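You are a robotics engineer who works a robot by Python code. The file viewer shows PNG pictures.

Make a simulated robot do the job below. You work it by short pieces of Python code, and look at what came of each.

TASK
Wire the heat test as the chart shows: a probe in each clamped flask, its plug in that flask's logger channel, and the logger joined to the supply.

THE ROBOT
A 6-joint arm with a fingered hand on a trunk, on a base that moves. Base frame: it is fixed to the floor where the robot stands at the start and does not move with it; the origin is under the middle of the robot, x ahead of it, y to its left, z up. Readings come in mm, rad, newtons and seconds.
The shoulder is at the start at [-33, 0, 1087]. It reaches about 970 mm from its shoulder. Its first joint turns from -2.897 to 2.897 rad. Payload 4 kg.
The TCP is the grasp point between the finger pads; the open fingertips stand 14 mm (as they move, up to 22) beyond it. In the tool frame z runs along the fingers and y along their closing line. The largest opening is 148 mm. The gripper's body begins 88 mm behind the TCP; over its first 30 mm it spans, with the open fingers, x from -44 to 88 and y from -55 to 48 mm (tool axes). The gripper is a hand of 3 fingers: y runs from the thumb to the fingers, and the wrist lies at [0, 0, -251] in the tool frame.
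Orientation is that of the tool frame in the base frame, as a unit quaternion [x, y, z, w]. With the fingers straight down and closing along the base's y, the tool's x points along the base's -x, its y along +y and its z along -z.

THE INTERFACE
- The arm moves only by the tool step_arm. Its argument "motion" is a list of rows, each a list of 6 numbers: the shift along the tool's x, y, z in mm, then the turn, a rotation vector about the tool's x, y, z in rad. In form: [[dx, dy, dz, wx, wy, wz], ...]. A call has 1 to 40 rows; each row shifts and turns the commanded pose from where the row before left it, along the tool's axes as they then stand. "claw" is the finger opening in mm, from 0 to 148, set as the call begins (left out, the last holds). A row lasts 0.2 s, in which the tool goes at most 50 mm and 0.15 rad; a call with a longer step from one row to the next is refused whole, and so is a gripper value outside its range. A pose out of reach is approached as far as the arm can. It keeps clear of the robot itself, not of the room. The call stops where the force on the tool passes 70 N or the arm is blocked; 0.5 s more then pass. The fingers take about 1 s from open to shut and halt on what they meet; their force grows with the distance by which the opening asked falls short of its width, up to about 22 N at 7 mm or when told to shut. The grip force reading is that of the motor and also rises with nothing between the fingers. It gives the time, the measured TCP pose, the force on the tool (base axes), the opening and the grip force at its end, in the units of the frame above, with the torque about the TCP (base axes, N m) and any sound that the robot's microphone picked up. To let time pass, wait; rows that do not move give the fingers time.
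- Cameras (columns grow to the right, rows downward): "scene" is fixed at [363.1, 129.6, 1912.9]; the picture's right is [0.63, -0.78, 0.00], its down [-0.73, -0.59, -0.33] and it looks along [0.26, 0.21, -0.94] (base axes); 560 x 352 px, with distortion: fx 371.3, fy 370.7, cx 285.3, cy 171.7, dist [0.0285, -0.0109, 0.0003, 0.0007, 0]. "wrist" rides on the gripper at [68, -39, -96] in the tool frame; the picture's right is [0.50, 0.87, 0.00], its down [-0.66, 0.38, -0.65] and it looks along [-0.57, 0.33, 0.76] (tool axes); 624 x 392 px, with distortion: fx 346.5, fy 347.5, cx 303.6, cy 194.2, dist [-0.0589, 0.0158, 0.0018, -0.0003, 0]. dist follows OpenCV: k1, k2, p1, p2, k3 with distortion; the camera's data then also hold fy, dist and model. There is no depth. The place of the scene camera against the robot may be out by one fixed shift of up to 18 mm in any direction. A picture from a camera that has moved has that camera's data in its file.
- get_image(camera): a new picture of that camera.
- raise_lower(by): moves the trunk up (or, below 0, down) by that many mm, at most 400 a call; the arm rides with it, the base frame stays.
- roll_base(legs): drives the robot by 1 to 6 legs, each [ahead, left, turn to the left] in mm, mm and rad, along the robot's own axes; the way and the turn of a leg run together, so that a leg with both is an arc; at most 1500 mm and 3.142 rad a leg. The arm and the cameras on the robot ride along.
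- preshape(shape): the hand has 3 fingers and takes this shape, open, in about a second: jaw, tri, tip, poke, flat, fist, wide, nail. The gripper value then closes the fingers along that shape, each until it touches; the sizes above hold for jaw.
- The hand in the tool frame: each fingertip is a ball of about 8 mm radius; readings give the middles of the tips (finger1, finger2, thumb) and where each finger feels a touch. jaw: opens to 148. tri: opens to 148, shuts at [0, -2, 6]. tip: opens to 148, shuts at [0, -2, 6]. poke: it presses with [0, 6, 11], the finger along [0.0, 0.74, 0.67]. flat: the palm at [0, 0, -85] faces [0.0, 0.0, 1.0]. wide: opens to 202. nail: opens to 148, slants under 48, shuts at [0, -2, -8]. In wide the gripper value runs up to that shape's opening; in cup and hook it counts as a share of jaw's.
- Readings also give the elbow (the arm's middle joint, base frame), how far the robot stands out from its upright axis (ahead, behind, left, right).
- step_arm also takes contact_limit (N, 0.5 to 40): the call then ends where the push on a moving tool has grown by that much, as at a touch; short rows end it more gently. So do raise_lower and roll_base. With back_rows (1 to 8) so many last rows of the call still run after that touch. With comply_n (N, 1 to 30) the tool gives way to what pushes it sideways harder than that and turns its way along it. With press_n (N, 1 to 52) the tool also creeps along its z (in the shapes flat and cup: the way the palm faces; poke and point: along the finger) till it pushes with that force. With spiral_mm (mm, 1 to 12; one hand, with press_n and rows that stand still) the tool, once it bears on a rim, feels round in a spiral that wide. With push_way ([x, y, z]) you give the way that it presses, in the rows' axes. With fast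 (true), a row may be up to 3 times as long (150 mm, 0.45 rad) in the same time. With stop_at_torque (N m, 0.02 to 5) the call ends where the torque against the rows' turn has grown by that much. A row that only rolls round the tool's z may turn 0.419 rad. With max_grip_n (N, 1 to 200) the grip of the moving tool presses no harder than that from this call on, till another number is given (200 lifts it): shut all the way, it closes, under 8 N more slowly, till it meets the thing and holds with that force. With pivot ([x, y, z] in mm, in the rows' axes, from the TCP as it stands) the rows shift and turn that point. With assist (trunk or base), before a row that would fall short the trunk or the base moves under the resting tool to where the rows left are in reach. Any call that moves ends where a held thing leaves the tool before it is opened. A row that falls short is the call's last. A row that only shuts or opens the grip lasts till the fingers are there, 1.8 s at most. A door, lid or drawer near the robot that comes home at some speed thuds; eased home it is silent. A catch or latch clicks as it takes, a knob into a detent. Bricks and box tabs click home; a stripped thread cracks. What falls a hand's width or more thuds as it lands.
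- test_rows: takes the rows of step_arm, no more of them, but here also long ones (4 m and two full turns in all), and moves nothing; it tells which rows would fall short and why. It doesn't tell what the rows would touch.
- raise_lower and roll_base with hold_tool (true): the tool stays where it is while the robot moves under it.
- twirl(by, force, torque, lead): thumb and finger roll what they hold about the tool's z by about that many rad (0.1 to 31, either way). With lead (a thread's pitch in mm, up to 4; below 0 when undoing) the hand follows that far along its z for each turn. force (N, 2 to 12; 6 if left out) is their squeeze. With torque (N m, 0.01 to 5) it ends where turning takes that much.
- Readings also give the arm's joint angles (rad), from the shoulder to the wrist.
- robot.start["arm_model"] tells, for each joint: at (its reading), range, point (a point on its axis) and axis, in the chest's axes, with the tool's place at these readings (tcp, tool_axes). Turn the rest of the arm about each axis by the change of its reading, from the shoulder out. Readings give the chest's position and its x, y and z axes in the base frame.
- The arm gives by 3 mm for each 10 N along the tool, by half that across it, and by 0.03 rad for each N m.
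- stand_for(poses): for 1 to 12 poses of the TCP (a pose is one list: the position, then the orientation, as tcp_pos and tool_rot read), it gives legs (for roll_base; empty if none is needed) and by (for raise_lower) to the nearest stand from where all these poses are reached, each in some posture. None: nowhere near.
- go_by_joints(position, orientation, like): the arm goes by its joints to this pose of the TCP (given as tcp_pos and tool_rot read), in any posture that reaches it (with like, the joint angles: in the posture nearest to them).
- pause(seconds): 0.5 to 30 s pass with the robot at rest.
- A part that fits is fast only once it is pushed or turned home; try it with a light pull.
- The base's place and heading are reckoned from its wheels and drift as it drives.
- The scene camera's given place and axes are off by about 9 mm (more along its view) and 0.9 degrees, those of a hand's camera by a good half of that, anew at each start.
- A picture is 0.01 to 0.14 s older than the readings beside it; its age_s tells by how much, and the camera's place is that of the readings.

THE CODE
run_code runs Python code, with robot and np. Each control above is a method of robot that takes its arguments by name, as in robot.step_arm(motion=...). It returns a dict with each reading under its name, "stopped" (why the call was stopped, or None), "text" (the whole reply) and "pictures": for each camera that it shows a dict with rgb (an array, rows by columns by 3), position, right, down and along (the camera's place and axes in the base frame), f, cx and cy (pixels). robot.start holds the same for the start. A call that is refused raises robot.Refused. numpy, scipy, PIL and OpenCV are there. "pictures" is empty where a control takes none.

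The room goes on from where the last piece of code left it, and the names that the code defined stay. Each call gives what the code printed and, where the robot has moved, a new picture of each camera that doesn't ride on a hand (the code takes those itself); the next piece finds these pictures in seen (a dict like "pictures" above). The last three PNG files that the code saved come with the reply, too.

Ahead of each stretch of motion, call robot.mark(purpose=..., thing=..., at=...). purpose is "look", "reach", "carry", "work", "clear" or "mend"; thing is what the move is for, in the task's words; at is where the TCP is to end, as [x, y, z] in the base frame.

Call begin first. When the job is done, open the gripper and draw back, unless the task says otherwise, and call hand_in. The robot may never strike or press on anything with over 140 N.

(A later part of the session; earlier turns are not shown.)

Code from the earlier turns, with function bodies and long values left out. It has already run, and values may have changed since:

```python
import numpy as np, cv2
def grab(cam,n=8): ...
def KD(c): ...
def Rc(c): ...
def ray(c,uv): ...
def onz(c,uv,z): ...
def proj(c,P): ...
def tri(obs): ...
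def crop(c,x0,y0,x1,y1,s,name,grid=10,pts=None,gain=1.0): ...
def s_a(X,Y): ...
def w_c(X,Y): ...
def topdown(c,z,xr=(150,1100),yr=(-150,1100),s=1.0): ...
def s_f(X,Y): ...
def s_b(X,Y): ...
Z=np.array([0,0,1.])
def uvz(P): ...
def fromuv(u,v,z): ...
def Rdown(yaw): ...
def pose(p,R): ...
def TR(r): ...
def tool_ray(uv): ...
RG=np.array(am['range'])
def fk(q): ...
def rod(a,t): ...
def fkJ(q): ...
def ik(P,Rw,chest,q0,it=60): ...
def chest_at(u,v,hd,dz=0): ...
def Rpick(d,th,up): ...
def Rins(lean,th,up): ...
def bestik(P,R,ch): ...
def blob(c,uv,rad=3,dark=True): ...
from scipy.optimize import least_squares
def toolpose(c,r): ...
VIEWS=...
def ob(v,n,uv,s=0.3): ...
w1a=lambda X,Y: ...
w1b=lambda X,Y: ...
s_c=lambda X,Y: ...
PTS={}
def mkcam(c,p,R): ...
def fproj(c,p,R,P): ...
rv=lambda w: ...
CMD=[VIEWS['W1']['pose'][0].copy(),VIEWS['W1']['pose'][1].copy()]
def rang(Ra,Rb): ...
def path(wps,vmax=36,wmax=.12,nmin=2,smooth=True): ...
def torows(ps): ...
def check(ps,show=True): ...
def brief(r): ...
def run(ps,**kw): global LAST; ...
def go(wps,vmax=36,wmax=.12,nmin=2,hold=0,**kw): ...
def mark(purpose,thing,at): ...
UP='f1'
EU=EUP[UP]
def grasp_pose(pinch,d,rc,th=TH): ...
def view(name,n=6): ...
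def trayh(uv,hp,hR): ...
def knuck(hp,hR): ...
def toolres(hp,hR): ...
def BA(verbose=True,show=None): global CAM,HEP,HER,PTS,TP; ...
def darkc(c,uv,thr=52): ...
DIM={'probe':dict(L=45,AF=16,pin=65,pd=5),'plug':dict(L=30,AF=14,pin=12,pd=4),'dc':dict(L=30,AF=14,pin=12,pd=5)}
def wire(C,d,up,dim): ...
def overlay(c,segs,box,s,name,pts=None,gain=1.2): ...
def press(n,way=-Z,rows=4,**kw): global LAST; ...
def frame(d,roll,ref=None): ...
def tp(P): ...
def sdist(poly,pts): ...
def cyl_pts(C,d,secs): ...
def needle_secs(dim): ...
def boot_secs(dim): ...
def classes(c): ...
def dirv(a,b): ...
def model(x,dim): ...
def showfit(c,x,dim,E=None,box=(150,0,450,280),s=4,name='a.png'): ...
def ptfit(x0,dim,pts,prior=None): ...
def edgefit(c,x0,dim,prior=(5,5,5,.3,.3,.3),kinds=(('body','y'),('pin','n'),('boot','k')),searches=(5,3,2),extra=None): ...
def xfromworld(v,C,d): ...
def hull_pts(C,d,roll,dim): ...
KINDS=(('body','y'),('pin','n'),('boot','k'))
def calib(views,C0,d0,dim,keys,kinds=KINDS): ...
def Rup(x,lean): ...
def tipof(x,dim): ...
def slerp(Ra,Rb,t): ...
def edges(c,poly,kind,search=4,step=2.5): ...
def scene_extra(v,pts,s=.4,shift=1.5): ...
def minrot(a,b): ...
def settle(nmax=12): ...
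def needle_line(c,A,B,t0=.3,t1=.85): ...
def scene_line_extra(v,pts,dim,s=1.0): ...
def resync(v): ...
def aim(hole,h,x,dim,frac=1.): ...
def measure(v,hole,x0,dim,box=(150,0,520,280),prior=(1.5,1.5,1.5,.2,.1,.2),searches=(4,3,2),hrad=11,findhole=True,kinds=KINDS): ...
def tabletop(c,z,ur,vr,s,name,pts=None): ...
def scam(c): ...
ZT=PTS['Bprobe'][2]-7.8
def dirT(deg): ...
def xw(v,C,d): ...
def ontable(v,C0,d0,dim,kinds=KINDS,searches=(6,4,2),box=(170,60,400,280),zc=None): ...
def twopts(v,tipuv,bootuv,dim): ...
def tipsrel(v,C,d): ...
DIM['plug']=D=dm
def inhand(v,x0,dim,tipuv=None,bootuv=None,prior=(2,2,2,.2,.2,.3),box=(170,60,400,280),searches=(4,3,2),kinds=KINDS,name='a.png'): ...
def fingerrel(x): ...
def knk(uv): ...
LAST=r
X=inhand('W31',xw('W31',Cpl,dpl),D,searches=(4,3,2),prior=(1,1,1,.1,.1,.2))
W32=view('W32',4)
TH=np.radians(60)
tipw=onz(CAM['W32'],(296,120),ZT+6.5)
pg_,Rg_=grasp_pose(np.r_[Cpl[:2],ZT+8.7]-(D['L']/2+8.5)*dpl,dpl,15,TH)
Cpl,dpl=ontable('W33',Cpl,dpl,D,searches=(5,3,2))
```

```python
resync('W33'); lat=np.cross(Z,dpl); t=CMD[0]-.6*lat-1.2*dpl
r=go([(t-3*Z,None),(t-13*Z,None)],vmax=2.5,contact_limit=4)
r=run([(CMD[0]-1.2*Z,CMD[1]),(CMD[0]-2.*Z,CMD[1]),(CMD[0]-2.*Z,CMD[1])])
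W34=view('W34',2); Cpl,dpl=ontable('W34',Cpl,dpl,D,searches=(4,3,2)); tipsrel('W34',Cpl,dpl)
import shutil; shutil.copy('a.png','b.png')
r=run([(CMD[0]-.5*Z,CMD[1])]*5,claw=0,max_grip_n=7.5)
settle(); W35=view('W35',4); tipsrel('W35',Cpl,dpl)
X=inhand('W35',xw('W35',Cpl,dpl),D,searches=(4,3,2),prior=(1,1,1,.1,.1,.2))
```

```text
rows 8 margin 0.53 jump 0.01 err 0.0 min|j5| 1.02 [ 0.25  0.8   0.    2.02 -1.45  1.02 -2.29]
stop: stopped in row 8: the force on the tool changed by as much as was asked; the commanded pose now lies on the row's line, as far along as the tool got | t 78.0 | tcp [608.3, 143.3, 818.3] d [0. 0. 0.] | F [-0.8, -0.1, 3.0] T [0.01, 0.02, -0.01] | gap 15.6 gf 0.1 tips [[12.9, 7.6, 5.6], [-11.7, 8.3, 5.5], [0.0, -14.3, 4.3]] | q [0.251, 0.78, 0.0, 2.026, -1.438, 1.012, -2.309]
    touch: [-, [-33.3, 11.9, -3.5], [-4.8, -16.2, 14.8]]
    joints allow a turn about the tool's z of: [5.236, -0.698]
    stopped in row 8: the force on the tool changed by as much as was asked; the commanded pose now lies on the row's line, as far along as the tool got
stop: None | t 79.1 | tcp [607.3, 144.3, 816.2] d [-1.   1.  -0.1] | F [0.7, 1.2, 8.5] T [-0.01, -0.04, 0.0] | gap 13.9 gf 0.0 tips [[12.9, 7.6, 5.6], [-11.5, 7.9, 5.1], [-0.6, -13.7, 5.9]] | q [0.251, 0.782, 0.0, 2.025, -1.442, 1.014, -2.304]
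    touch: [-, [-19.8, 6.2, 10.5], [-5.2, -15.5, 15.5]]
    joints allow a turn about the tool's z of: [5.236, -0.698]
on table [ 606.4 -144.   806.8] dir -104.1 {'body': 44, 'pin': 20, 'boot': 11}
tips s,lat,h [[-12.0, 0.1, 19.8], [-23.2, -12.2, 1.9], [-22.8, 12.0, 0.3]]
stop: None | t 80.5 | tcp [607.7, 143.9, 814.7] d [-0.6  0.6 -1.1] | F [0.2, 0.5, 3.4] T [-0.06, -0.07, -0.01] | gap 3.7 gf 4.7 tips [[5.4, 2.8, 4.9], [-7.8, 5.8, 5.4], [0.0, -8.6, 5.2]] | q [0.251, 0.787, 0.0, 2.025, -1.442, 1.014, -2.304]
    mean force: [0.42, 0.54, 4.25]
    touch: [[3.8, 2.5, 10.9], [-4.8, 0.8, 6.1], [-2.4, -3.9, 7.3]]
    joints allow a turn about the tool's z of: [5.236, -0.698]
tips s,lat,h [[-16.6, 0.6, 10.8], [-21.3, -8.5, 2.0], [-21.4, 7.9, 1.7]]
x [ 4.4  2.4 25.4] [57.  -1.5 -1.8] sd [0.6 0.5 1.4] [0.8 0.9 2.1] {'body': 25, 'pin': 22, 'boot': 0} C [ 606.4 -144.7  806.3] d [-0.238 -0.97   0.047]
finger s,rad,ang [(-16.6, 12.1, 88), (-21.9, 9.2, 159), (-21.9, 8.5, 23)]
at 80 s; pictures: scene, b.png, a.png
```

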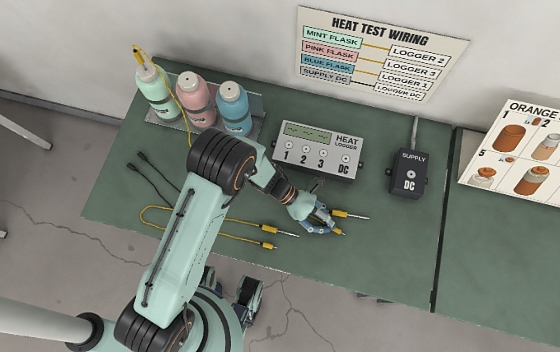

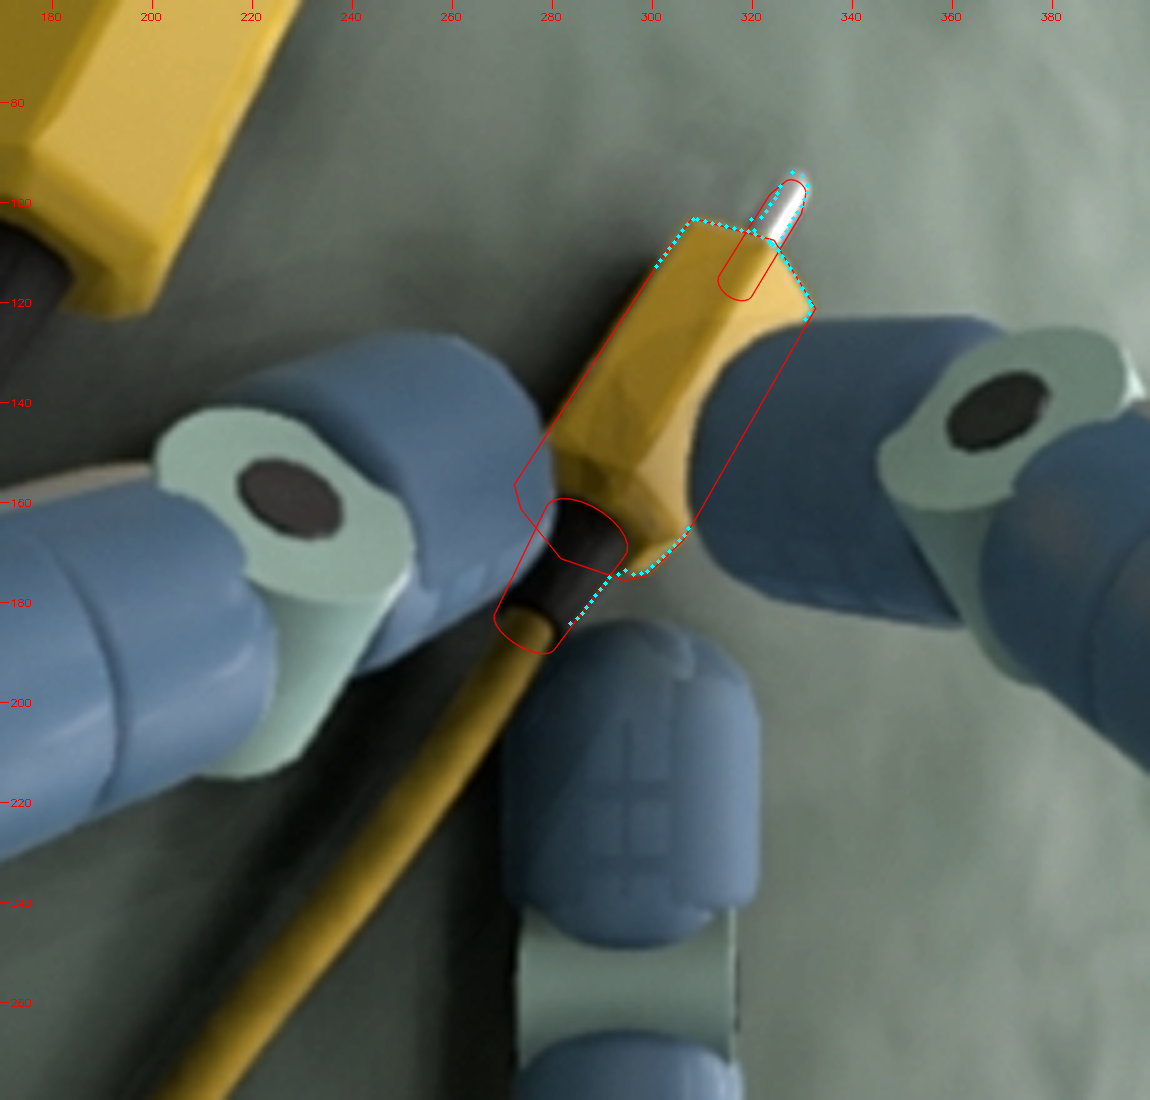

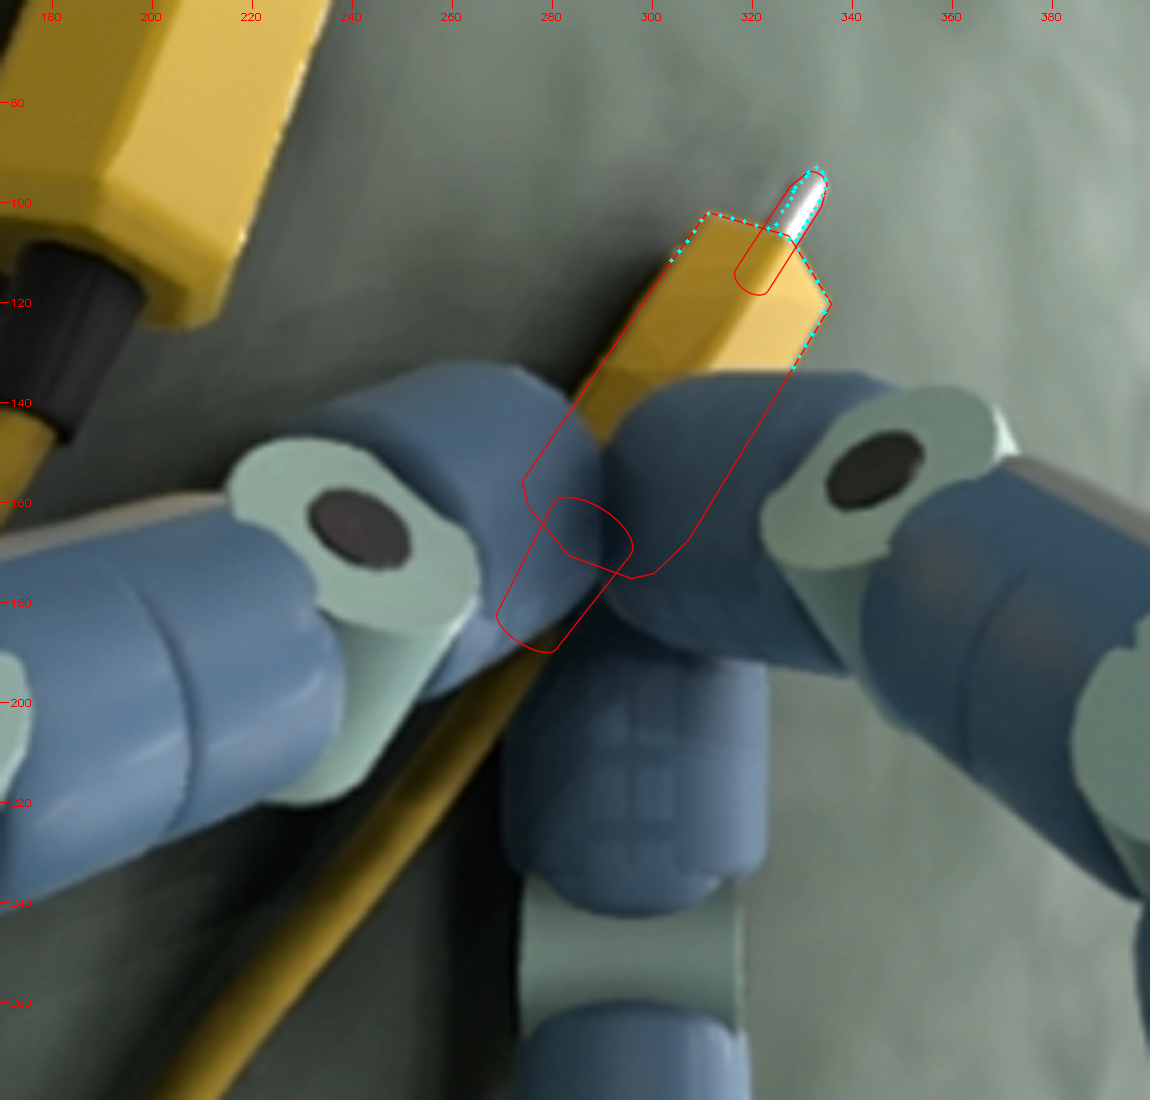

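```python
mark('carry','plug for logger channel 3',PTS['L3']+40*Z)
r=go([(CMD[0]+24*Z,None)],vmax=5,hold=2)
print(settle()); W36=view('W36',4)
crop(W36,170,40,400,280,5,'b.png',grid=20,gain=1.2)
x=inhand('W36',X,D,searches=(5,3,2))
```

```text
rows 7 margin 0.52 jump 0.01 err 0.0 min|j5| 1.01 [ 0.26  0.73  0.    2.04 -1.41  1.02 -2.36]
stop: None | t 82.3 | tcp [608.4, 144.3, 839.5] d [ 0.1  1.  -0.3] | F [-0.8, 0.3, -0.9] T [0.01, 0.01, 0.01] | gap 2.7 gf 3.6 tips [[4.6, 2.4, 5.5], [-6.6, 6.6, 5.7], [-0.4, -10.4, 5.8]] | q [0.255, 0.726, 0.0, 2.049, -1.421, 1.016, -2.346]
    mean force: [-0.01, -0.02, 0.1]
    touch: [-, [-5.0, 1.9, 7.1], [-1.0, -4.4, 7.6]]
    joints allow a turn about the tool's z of: [5.236, -0.524]
1
x [ 2.1  2.  27.9] [60.2 -2.9 -0.5] sd [1.1 0.8 2.6] [1.  0.9 2.2] {'body': 37, 'pin': 13, 'boot': 0} C [ 605.8 -145.   826.7] d [-0.215 -0.976 -0.013]
finger s,rad,ang [(-18.2, 13.3, 81), (-22.3, 9.7, 137), (-22.9, 11.2, 18)]
at 82 s; pictures: scene, b.png, a.png
```

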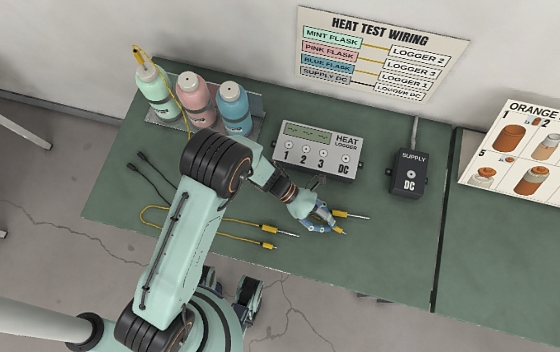

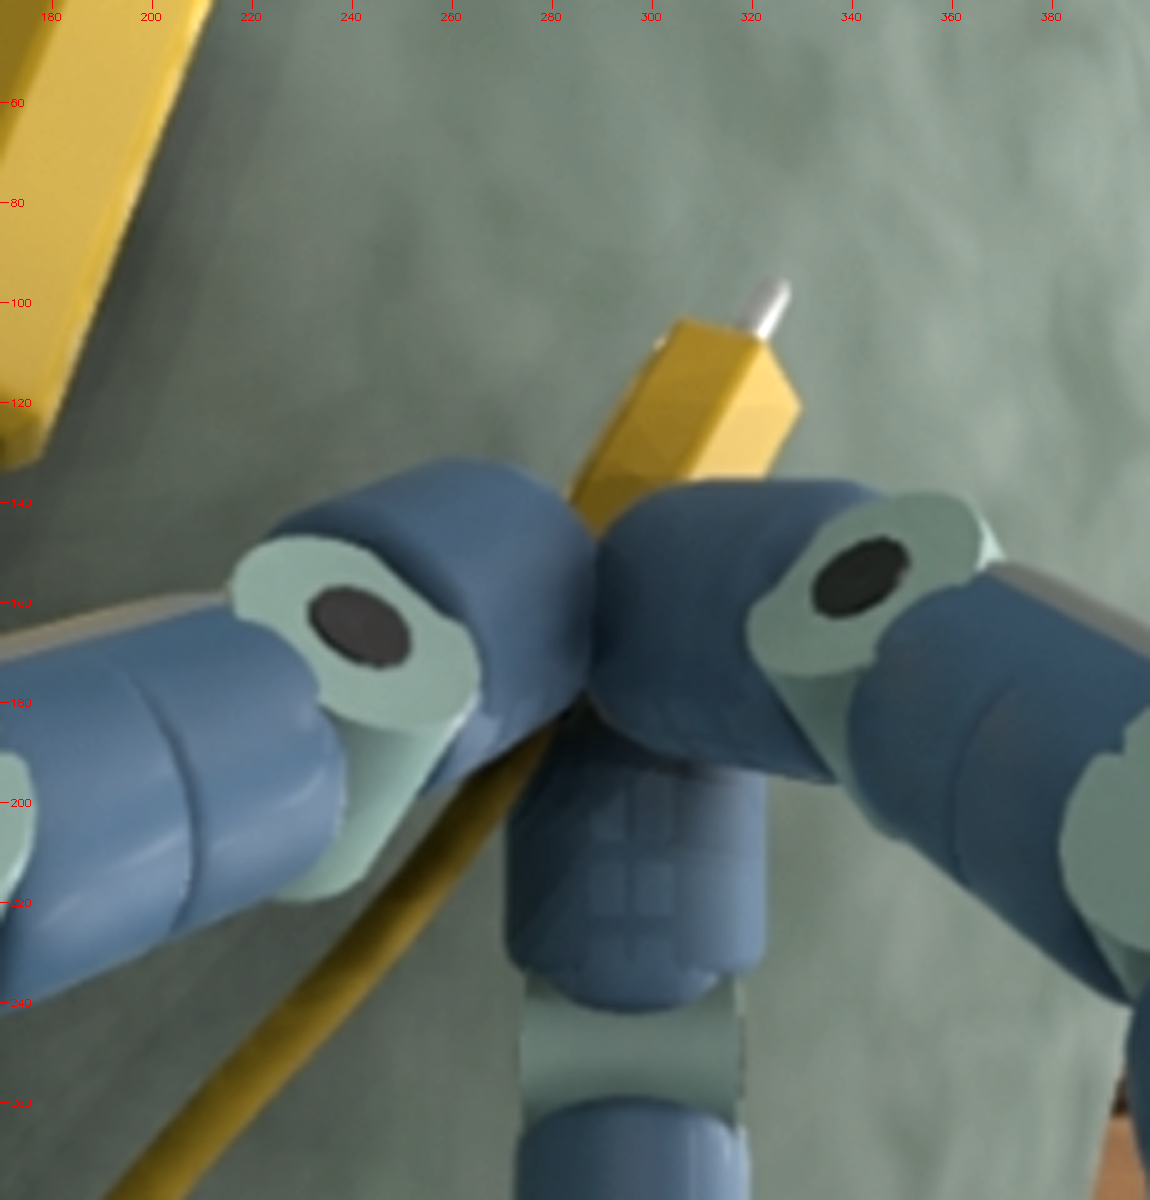

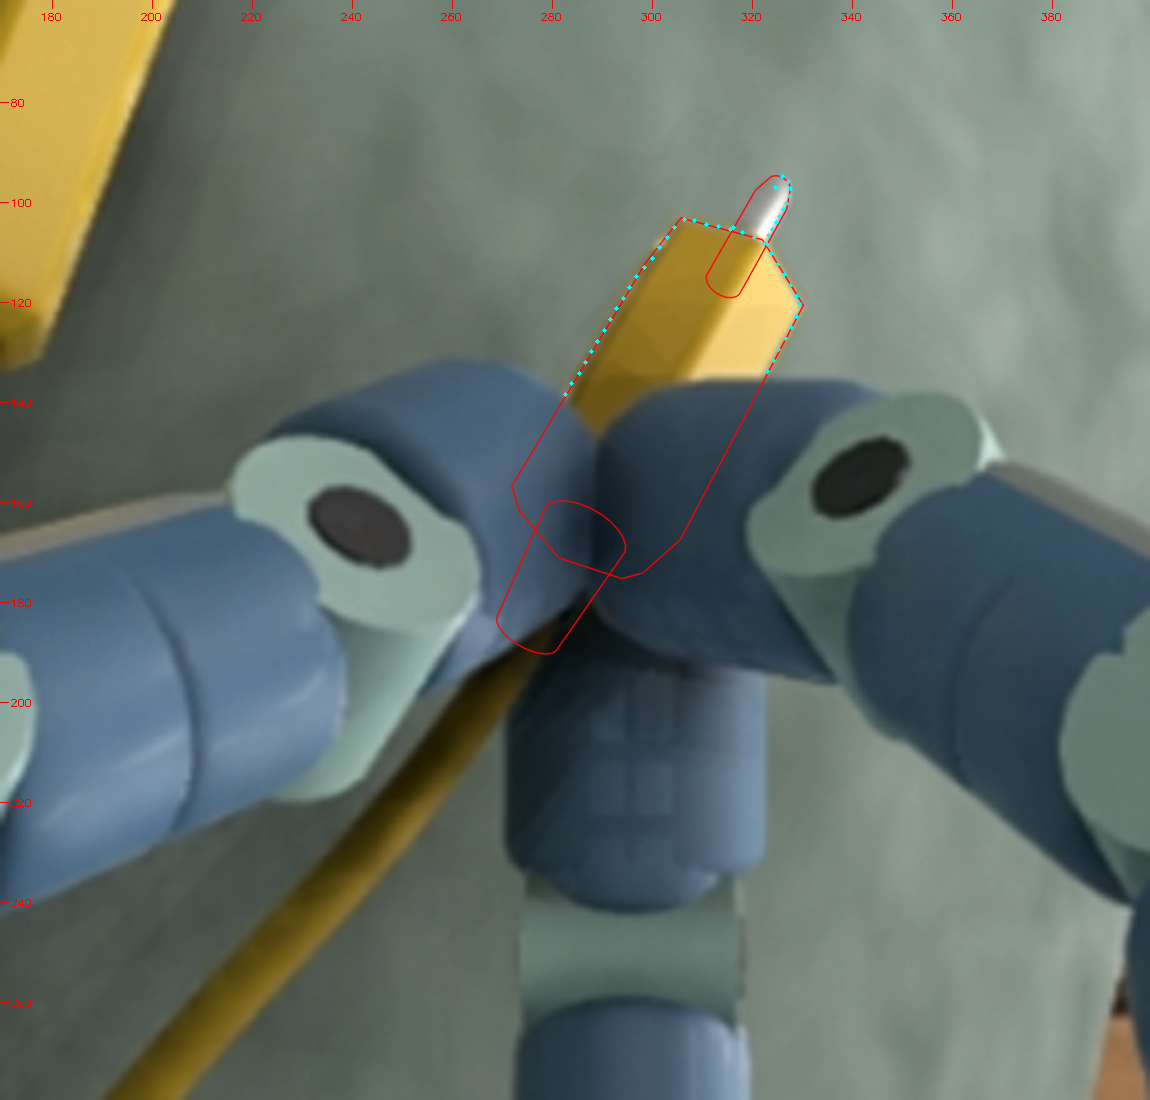

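```python
def pinch_extra(s0=-21.7,h0=1.9,sds=(1.5,.5,.7)):
    t=np.array(LAST['fingertips']); mid=(t[1]+t[2])/2
    def f(x):
        e1,e2,d=frame(dirv(x[3],x[4]),0); q=(mid-x[:3])@np.array([d,e1,e2]).T; return (q-[s0,0,h0])/np.array(sds)
    return f
def inhand(v,x0,dim,tipuv=None,prior=(3,3,3,.3,.2,.3),box=(200,40,420,240),searches=(4,3,2),kinds=KINDS[:2],name='a.png',extra=None):
    c=VIEWS[v]['c']; x=np.array(x0,float); ex=extra or pinch_extra()
    if tipuv is not None: x=least_squares(lambda y:np.r_[tp(tipof(y,dim))-tipuv,ex(y),(y-x)/[10,10,10,1,1,.01]],x).x
    x,E,sd=edgefit(c,x,dim,searches=searches,prior=prior,kinds=kinds,extra=ex); showfit(c,x,dim,E,box=box,s=5 if box[2]-box[0]<260 else 4,name=name)
    p,R=VIEWS[v]['pose']; print('x',x[:3].round(1),np.degrees(x[3:]).round(1),'ex',ex(x).round(1),{k:len(e) for k,e in E.items()},'tip',uvz(p+R@tipof(x,dim)).round(1),'d',uvz(R@dirv(x[3],x[4])).round(3)); return x
DIM['plug']['pin']=13.8; D=DIM['plug']
X=inhand('W36',x,D)
resync('W36')
Ri=Rup(X,np.radians(235)); pe=PTS['L3']+12*Z-Ri@tipof(X,D)
wps=[(fromuv(650,-105,890),slerp(CMD[1],Ri,.25)),(fromuv(750,-75,928),slerp(CMD[1],Ri,.72)),(pe,Ri)]
ps=path(wps,vmax=24,wmax=.1); check(ps)
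for p,R in ps[::2]+ps[-1:]: print(uvz(p+R@tipof(X,D)).round(0),uvz(p-251*R[:,2]).round(0),uvz(p+R@HEP).round(0))
r=run(ps,max_grip_n=10)
print(settle()); W37=view('W37',4); S10=grab('scene',4)
crop(W37,0,0,624,392,2,'b.png',grid=50,pts=np.vstack([tp(tipof(X,D)),proj(CAM['W37'],[PTS[k] for k in ('L1','L2','L3','LDC')])]))
x=inhand('W37',X,D,searches=(6,4,3,2))
```

```text
x [ 3.   1.6 26.6] [62.7 -0.9  0.2] ex [-0.2  0.2  1.6] {'body': 37, 'pin': 13} tip [ 599.7 -171.9  826.2] d [-0.249 -0.967 -0.057]
rows 18 margin 0.00 jump 0.16 err 308.8 min|j5| 0.72 [ 0.65  0.69  0.    1.38  0.67  1.07 -3.  ]
[ 602. -170.  830.] [674.  85. 979.] [696. -81. 932.]
[ 617. -160.  848.] [ 685.   67. 1038.] [706. -91. 968.]
[ 637. -147.  860.] [ 696.   42. 1090.] [ 718. -103.  996.]
[ 662. -132.  866.] [ 707.   13. 1129.] [ 732. -115. 1014.]
[ 690. -117.  872.] [ 718.  -19. 1158.] [ 748. -127. 1026.]
[ 721. -101.  876.] [ 727.  -52. 1175.] [ 765. -139. 1030.]
[751. -85. 875.] [ 734.  -87. 1178.] [ 782. -150. 1023.]
[782. -71. 872.] [ 740. -122. 1168.] [ 798. -161. 1009.]
[811. -59. 867.] [ 745. -152. 1148.] [ 814. -169.  990.]
[818. -57. 866.] [ 746. -158. 1143.] [ 818. -170.  985.]
stop: None | t 84.2 | tcp [647.5, 186.6, 900.4] d [-118.5  -91.1  -19.2] | F [0.1, -0.5, -0.3] T [-0.02, 0.01, -0.01] | gap 1.6 gf 4.1 tips [[4.6, 2.4, 5.5], [-6.6, 6.6, 5.7], [0.0, -8.8, 6.8]] | q [0.382, 0.442, 0.0, 1.936, -0.768, 0.707, -3.004]
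    touch: [-, [-4.1, 2.2, 7.5], [-0.8, -4.0, 7.1]]
    out of reach, approached as far as the arm can: row 7 (row 7: joint 6 at its end (1 is at the shoulder); short by 9.0 mm and 0.052 rad)
    joints allow a turn about the tool's z of: [5.934, 0.0]
1
x [ 3.   1.9 27.6] [61.2 -0.8 -0.9] ex [-0.2 -0.4  3.3] {'body': 39, 'pin': 14} tip [ 653.8 -136.5  863.3] d [-0.282 -0.811 -0.513]
at 84 s; pictures: scene, b.png, a.png
```

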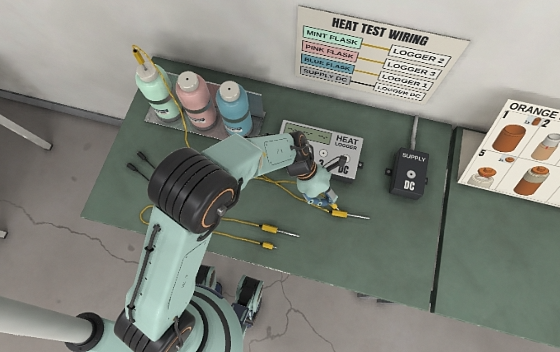

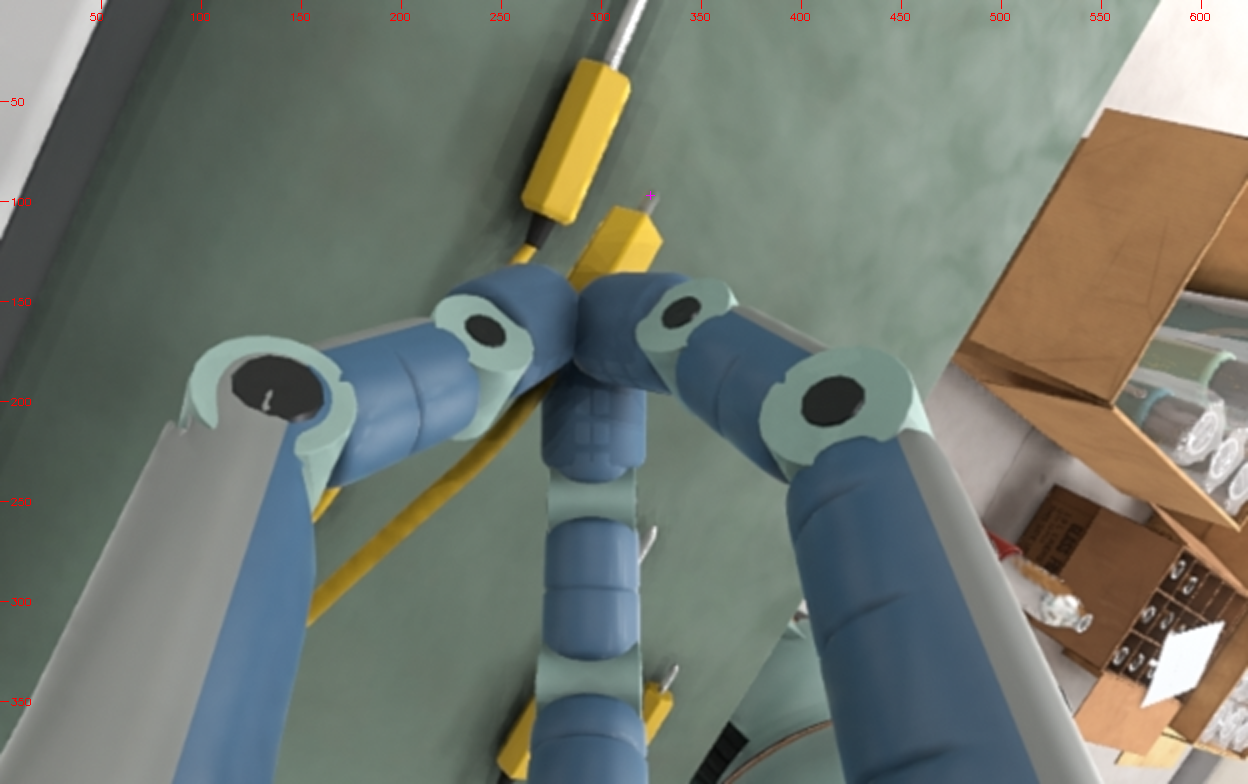

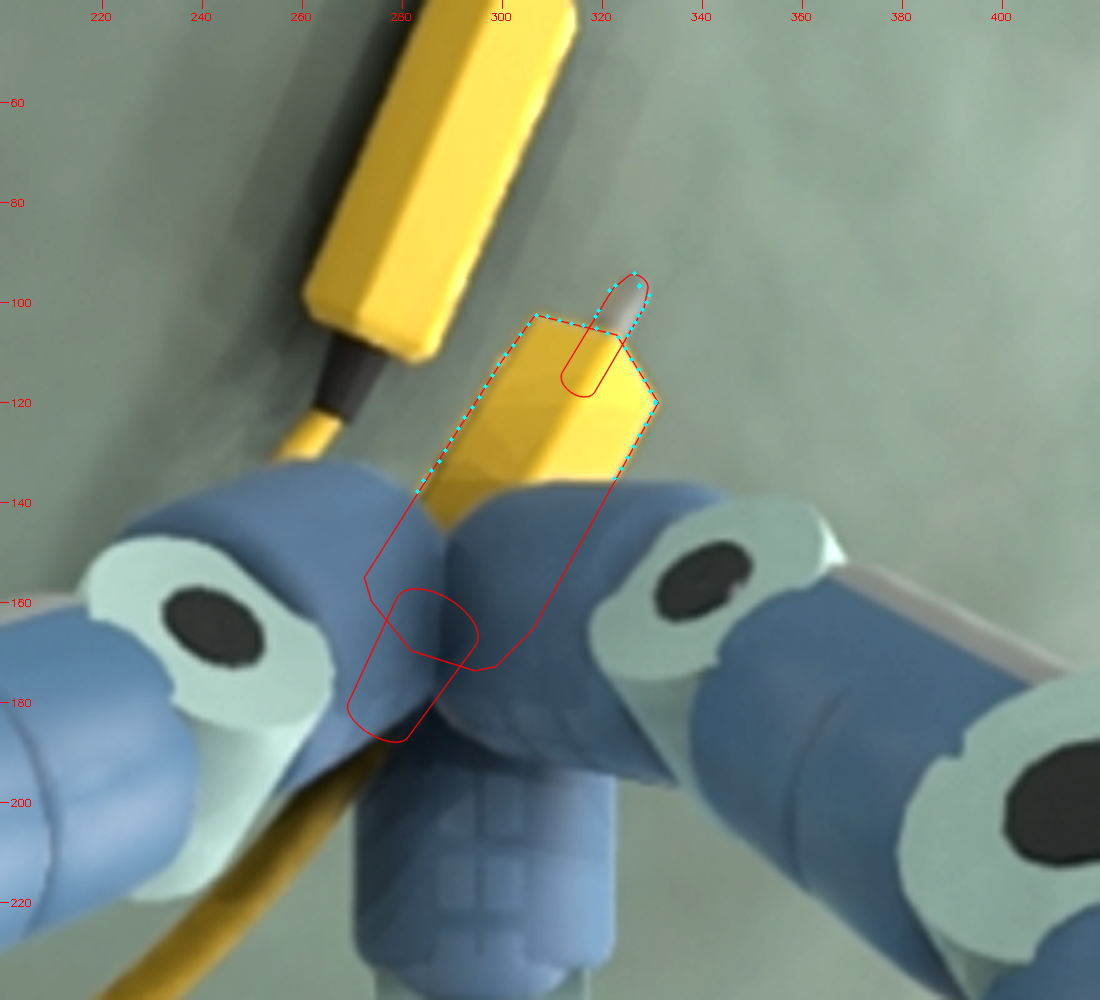

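```python
def run(ps,**kw):
    global LAST
    w,j,e=check(ps,False); assert e<2 and j<.6,('ik',w,j,e)
    rows=torows(ps); r=robot.step_arm(motion=rows,**kw); LAST=r
    if r['stopped'] is None and 'out of reach' not in r['text']: CMD[0],CMD[1]=ps[-1][0].copy(),ps[-1][1].copy()
    else: CMD[0],CMD[1]=TR(r)
    brief(r); return r
CMD[0],CMD[1]=[a.copy() for a in VIEWS['W37']['pose']]; X=x
for l in (165,180,195):
    Ri=Rup(X,np.radians(l)); pe=PTS['L3']+12*Z-Ri@tipof(X,D)
    R1_=slerp(CMD[1],Ri,.12)@rod(Z,.12)
    wps=[(fromuv(680,-92,912),R1_),(fromuv(760,-72,930),slerp(CMD[1],Ri,.7)),(pe,Ri)]
    ps=path(wps,vmax=24,wmax=.1); print(l,end=' '); check(ps)
Ri=Rup(X,np.radians(180)); pe=PTS['L3']+12*Z-Ri@tipof(X,D)
wps=[(fromuv(680,-92,912),slerp(CMD[1],Ri,.12)@rod(Z,.12)),(fromuv(760,-72,930),slerp(CMD[1],Ri,.7)),(pe,Ri)]
ps=path(wps,vmax=24,wmax=.1)
for p,R in ps[::2]+ps[-1:]: print(uvz(p+R@tipof(X,D)).round(0),uvz(p-251*R[:,2]).round(0),uvz(p+R@HEP).round(0))
print(robot.test_rows(motion=torows(ps))['text'])
```

```text
165 rows 20 margin 0.01 jump 0.12 err 0.0 min|j5| 0.26 [ 0.49  0.42  0.    1.88  0.74  0.26 -2.95]
180 rows 18 margin 0.00 jump 0.14 err 116.6 min|j5| 0.42 [ 0.55  0.45  0.    1.83  0.92  0.42 -3.  ]
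195 rows 16 margin 0.00 jump 0.13 err 190.8 min|j5| 0.60 [ 0.61  0.5   0.    1.75  0.9   0.6  -3.  ]
[ 655. -135.  864.] [ 701.   23. 1120.] [ 724. -111. 1012.]
[ 660. -129.  869.] [ 703.   14. 1134.] [ 718. -119. 1024.]
[ 672. -120.  871.] [ 7.03e+02 -1.00e+00  1.15e+03] [ 714. -127. 1031.]
[ 692. -110.  873.] [ 703.  -19. 1163.] [ 713. -135. 1035.]
[715. -99. 875.] [ 702.  -35. 1172.] [ 714. -141. 1035.]
[741. -89. 876.] [ 700.  -48. 1174.] [ 716. -143. 1030.]
[766. -78. 875.] [ 696.  -57. 1170.] [ 717. -141. 1020.]
[790. -68. 872.] [ 691.  -59. 1159.] [ 719. -134. 1005.]
[812. -59. 867.] [ 687.  -58. 1144.] [ 721. -125.  988.]
[818. -57. 866.] [ 686.  -57. 1140.] [ 722. -122.  984.]
would fall short: row 9, 12, 16 (row 9: joint 6 at its end (1 is at the shoulder); short by 5.0 mm and 0.052 rad; another posture of the arm reaches the last pose; with assist the robot looks for a place from which the rows are in reach)
fingertips at the last pose, as now bent (base frame): [[755.0, 282.0, 913.0], [760.0, 294.0, 917.0], [767.0, 278.0, 917.0]]
at 84 s; pictures: scene
```

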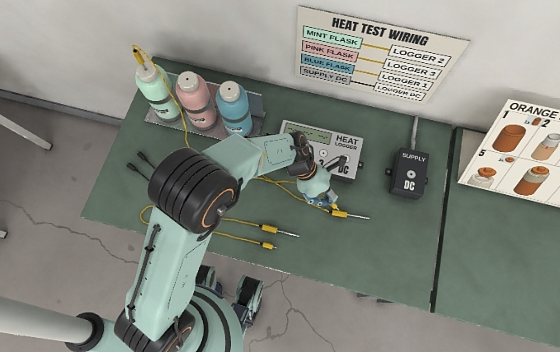

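```python
ch=(np.array(LAST['chest position']),np.array(LAST['chest axes']).T)
for l in (120,135,145,155,160):
    Ri=Rup(X,np.radians(l)); pe=PTS['L3']+12*Z-Ri@tipof(X,D)
    wps=[(fromuv(680,-92,912),slerp(CMD[1],Ri,.2)@rod(Z,.1)),(fromuv(760,-72,930),slerp(CMD[1],Ri,.7)),(pe,Ri)]
    ps=path(wps,vmax=24,wmax=.12); print(l,end=' '); check(ps)
    q,e,m=ik(pe-26*Z,Ri,ch,[.45,.45,0,1.9,0,.3,-2]); print('   seated',q.round(2))
for l in (200,225,250):
    Ri=Rup(X,np.radians(l)); pe=PTS['L3']+12*Z-Ri@tipof(X,D); q,e,m=ik(pe,Ri,ch,[.6,.5,0,1.7,-2.2,-.6,-.3]); print(l,'flipped',q.round(2),round(e,1))
```

```text
120 rows 22 margin 0.02 jump 0.18 err 0.0 min|j5| 0.47 [ 0.29  0.47  0.    1.78 -0.7   0.47 -0.7 ]
   seated [ 0.29  0.51  0.    1.79 -0.78  0.43 -0.61]
135 rows 20 margin 0.02 jump 0.20 err 0.1 min|j5| 0.29 [ 0.35  0.43  0.    1.85 -0.58  0.29 -1.09]
   seated [ 0.34  0.48  0.    1.86 -0.7   0.25 -0.96]
145 rows 19 margin 0.01 jump 0.16 err 0.1 min|j5| 0.21 [ 0.39  0.42  0.    1.88 -0.26  0.21 -1.59]
   seated [ 0.39  0.47  0.    1.89 -0.36  0.15 -1.48]
155 rows 18 margin 0.01 jump 0.08 err 0.0 min|j5| 0.19 [ 0.44  0.42  0.    1.89  0.32  0.19 -2.35]
   seated [ 0.44  0.47  0.    1.9   0.43  0.14 -2.46]
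160 rows 17 margin 0.01 jump 0.11 err 0.1 min|j5| 0.22 [ 0.46  0.42  0.    1.89  0.57  0.22 -2.69]
   seated [ 0.46  0.47  0.    1.9   0.74  0.17 -2.86]
200 flipped [ 0.62  0.52  0.    1.71 -2.25 -0.66 -0.56] 0.0
225 flipped [ 0.66  0.64  0.    1.49 -2.39 -0.96 -0.83] 0.0
250 flipped [ 0.65  0.79  0.    1.2  -2.53 -1.26 -1.06] 0.0
at 84 s; pictures: none, as the robot has not moved
```

```python
import inspect
print(DIM, X, UP, EU, TH)
print({k:uvz(v).round(1) for k,v in PTS.items()})
print(RG)
```

```text
{'probe': {'L': np.float64(44.52489115951665), 'AF': np.float64(15.697148275591044), 'pin': np.float64(71.07642049589487), 'pd': np.float64(4.85959638036546), 'ch': np.float64(2.071560297402934), 'cs': np.float64(0.7858404496547298), 'cone': np.float64(3.280627632823925), 'tipr': np.float64(1.0479696422129783), 'b0': np.float64(3.6037529883453217), 'b1': np.float64(2.6421364566574135), 'bl': np.float64(9.715838648907685)}, 'plug': {'L': np.float64(29.072161412351964), 'AF': np.float64(12.989035400282006), 'pin': 13.8, 'pd': 3.3494999999999995, 'ch': np.float64(2.0510312789745067), 'cs': np.float64(0.7743408422184251), 'cone': 2.233, 'tipr': np.float64(1.1215622571001187), 'b0': 3.654, 'b1': 2.639, 'bl': np.float64(10.347080079432668)}, 'dc': {'L': 30, 'AF': 14, 'pin': 12, 'pd': 5}} [ 2.95867117e+00  1.90043674e+00  2.76257881e+01  1.06860242e+00
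 -1.37501537e-02 -1.48864014e-02] f1 [0.8660254 0.5       0.       ] 1.0471975511965976
{'Aplug': array([508. ,  39.9, 806.1]), 'Aplugtip': array([509.3,  11.2, 803.4]), 'Aprobe': array([557.4,  47.7, 808.1]), 'Atip': array([557.9, -45.5, 806.6]), 'Bplug': array([725.6, 290.9, 806.1]), 'Bprobe': array([673.4, 286.9, 808.1]), 'Btip': array([692.8, 376.8, 808.1]), 'Cplug': array([ 604.2, -149.3,  806.1]), 'Cplugtip': array([ 604.1, -177.2,  804.4]), 'Cprobe': array([ 655.4, -141. ,  808.1]), 'Ctip': array([ 655.6, -233.6,  806.7]), 'L1': array([818.2,  53.6, 854.2]), 'L2': array([817.8,  -1.5, 854.3]), 'L3': array([817.5, -56.7, 854. ]), 'LDC': array([ 816.9, -127.1,  854.1]), 'SDC': array([ 816.4, -327.9,  852.8]), 'blue': array([ 862.1,  233.6, 1035.8]), 'lcd1': array([850.3,  79.8, 854.1]), 'lcd2': array([889.9,  79.2, 853.8]), 'mint': array([ 863.9,  473.6, 1035.8]), 'pink': array([ 863.2,  353.8, 1035.8]), 'plFL': array([812. , 532. , 806.2]), 'plFR': array([808.2, 172.8, 806.2]), 'screwL': array([830.1, 105.5, 805. ]), 'screwS': array([ 829.7, -270.8,  800.4]), 'Bboot': array([719.6, 265.6, 806.4]), 'Bplugtip': array([732.8, 317.3, 806.8]), 'ml1': array([827. , 445.3, 886. ]), 'ml2': array([827. , 446. , 856.4]), 'plC': array([803.1, 542.4, 805.9])}
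[[-2.86234  2.86234]
 [-1.46608  2.05949]
 [ 0.       0.     ]
 [ 0.03491  2.56563]
 [-2.86234  2.86234]
 [-2.00713  2.00713]
 [-3.00197  3.00197]]
at 84 s; pictures: none, as the robot has not moved
```

```python
S=grab('scene',8); tabletop(scam(S),ZT+3,(430,1000),(-420,620),1.2,'s.png')
crop(S,60,20,460,330,3,'s2.png',grid=20)
c=view('W38'); crop(c,0,0,624,392,2,'w.png',grid=50,gain=1.2)
print(LAST['text'])
```

```text
time_s: 84.2
tcp_pos: [647.5, 186.6, 900.4]
tool_rot: [0.838, -0.479, 0.166, 0.204]
force: [0.1, -0.5, -0.3]
torque: [-0.02, 0.01, -0.01]
finger_gap: 1.6
gripper_force: 4.1
shape: jaw
fingertips: [[4.6, 2.4, 5.5], [-6.6, 6.6, 5.7], [0.0, -8.8, 6.8]]
touch: [-, [-4.1, 2.2, 7.5], [-0.8, -4.0, 7.1]]
joint angles: [0.382, 0.442, 0.0, 1.936, -0.768, 0.707, -3.004]
elbow: [398.0, 317.2, 1374.9]
out of reach, approached as far as the arm can: row 7 (row 7: joint 6 at its end (1 is at the shoulder); short by 9.0 mm and 0.052 rad)
joints allow a turn about the tool's z of: [5.934, 0.0]
trunk travel left (down, up): [-239.0, 78.0]
robot x, y, heading: [189.3, 303.3, 0.427]
stands out: [461.0, 297.0, 385.0, 322.0]
chest position: [129.4, 276.2, 1092.0]
chest axes: [[0.8988, 0.4077, -0.1611], [-0.4131, 0.9107, -0.0001], [0.1466, 0.0666, 0.9869]]
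at 84 s; pictures: s.png, s2.png, w.png
```

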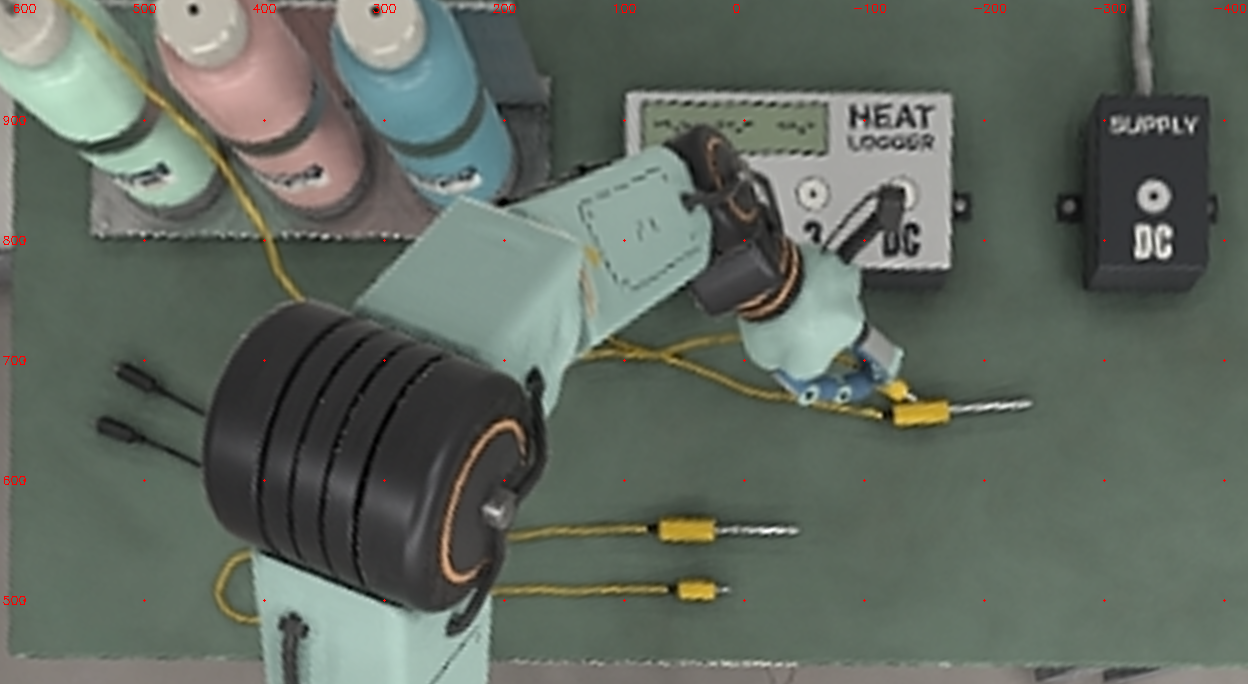

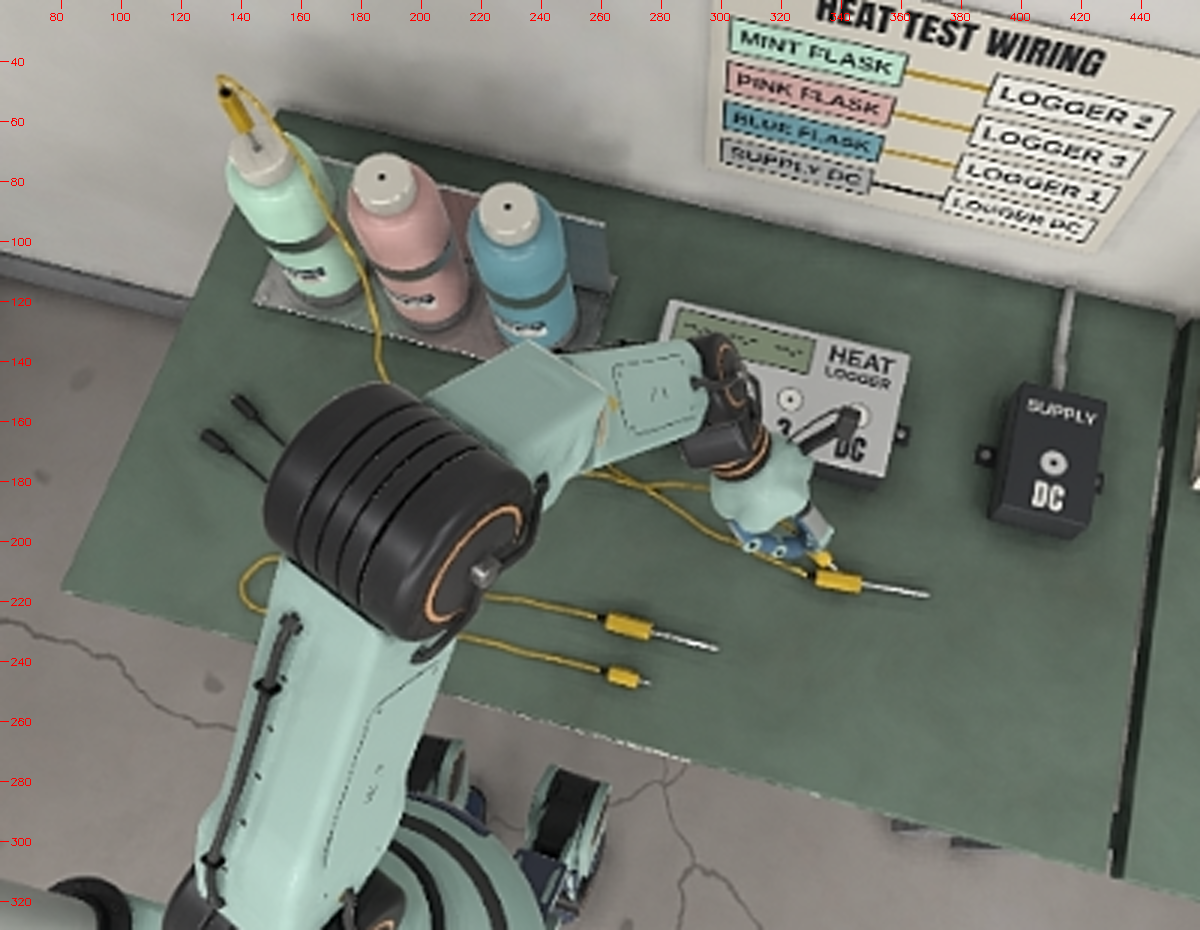

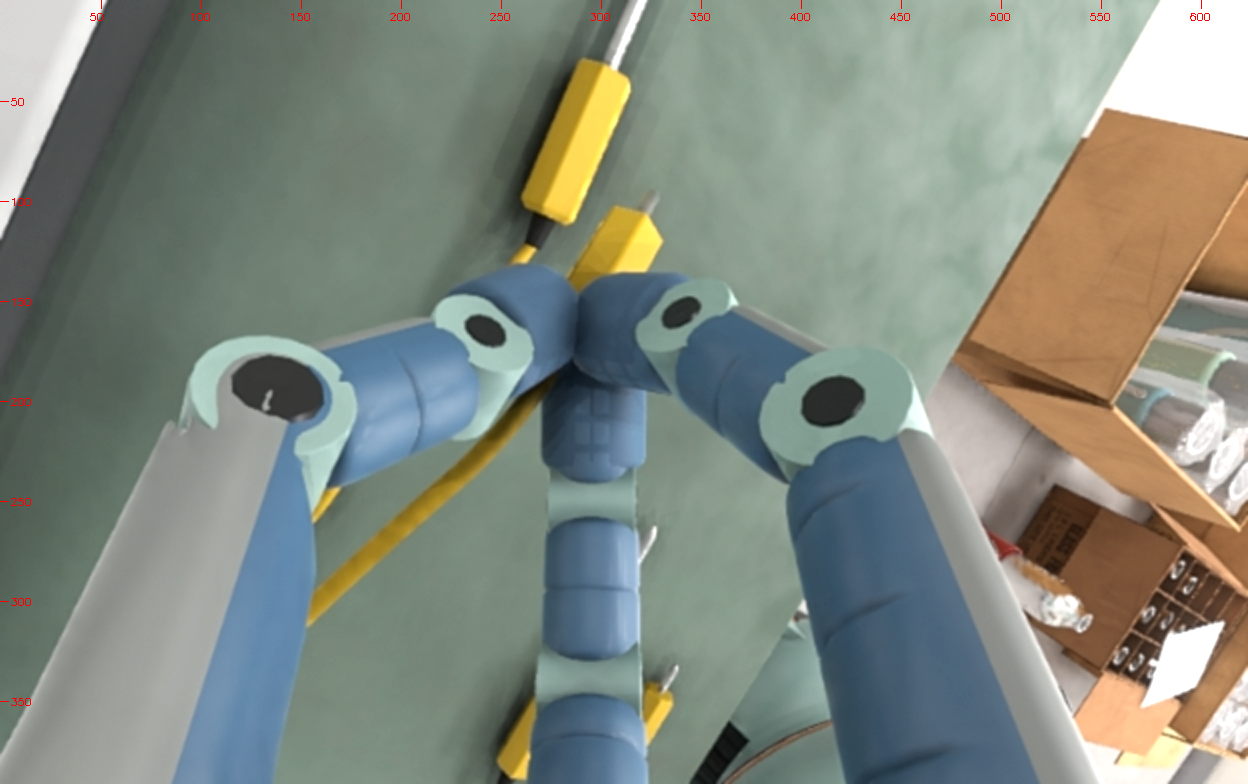

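```python
hole=PTS['L3'].copy()
print('cmd',uvz(CMD[0]).round(1),'d',uvz(CMD[1]@dirv(X[3],X[4])).round(2))
for lean in (110,120,130,140):
    Ri=Rup(X,np.radians(lean)); pe=hole+14*Z-Ri@tipof(X,D)
    wps=[(fromuv(690,-92,914),slerp(CMD[1],Ri,.25)@rod(Z,.1)),(fromuv(765,-68,930),slerp(CMD[1],Ri,.75)),(pe,Ri)]
    ps=path(wps); print(lean,end=' '); check(ps)
    print('  min tip z near logger',min([ (p+R@tipof(X,D))[2] for p,R in ps if uvz(p+R@tipof(X,D))[0]>745]).round(1), 'turn',round(np.degrees(rang(CMD[1],Ri))), 'cam',uvz(pe+Ri@HEP).round(0))
```

```text
cmd [666.9 -97.4 899.9] d [-0.28 -0.81 -0.51]
110 rows 23 margin 0.03 jump 0.16 err 0.0 min|j5| 0.59 [ 0.26  0.5   0.    1.71 -0.69  0.6  -0.55]
  min tip z near logger 868.0 turn 143 cam [723.  11. 986.]
120 rows 22 margin 0.02 jump 0.18 err 0.0 min|j5| 0.47 [ 0.29  0.46  0.    1.78 -0.7   0.47 -0.71]
  min tip z near logger 868.0 turn 134 cam [713.  -7. 986.]
130 rows 21 margin 0.02 jump 0.20 err 0.0 min|j5| 0.35 [ 0.33  0.44  0.    1.83 -0.64  0.35 -0.94]
  min tip z near logger 868.0 turn 126 cam [706. -26. 986.]
140 rows 20 margin 0.01 jump 0.18 err 0.1 min|j5| 0.25 [ 0.37  0.42  0.    1.87 -0.44  0.25 -1.31]
  min tip z near logger 868.0 turn 117 cam [702. -46. 986.]
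at 84 s; pictures: none, as the robot has not moved
```

```python
Ri=Rup(X,np.radians(130)); pe=hole+14*Z-Ri@tipof(X,D)
wps=[(fromuv(690,-92,914),slerp(CMD[1],Ri,.25)@rod(Z,.1)),(fromuv(765,-68,930),slerp(CMD[1],Ri,.75)),(pe,Ri)]
mark('carry',"plug of the pink flask's lead, to logger channel 3",pe)
r=go(wps,vmax=30,wmax=.11)
print(settle()); c=view('W39'); crop(c,0,0,624,392,2,'w.png',grid=50,gain=1.2,pts=[tp(tipof(X,D)),proj(CAM['W39'],hole)])
print(r['touch'] if 'touch' in r else '')
```

```text
rows 22 margin 0.02 jump 0.19 err 0.0 min|j5| 0.35 [ 0.33  0.44  0.    1.83 -0.64  0.35 -0.94]
stop: None | t 89.0 | tcp [757.3, 291.7, 922.3] d [-1.   0.8  0.1] | F [0.8, -0.6, 0.3] T [0.03, 0.0, -0.01] | gap 1.6 gf 4.6 tips [[4.6, 2.4, 5.5], [-6.6, 6.6, 5.7], [0.0, -8.8, 6.8]] | q [0.325, 0.435, 0.0, 1.834, -0.634, 0.354, -0.951]
    touch: [-, [-4.1, 2.3, 7.0], [-1.1, -4.4, 6.8]]
    joints allow a turn about the tool's z of: [4.014, -2.094]
4
[None, [-4.1, 2.3, 7.0], [-1.1, -4.4, 6.8]]
at 91 s; pictures: scene, w.png
```

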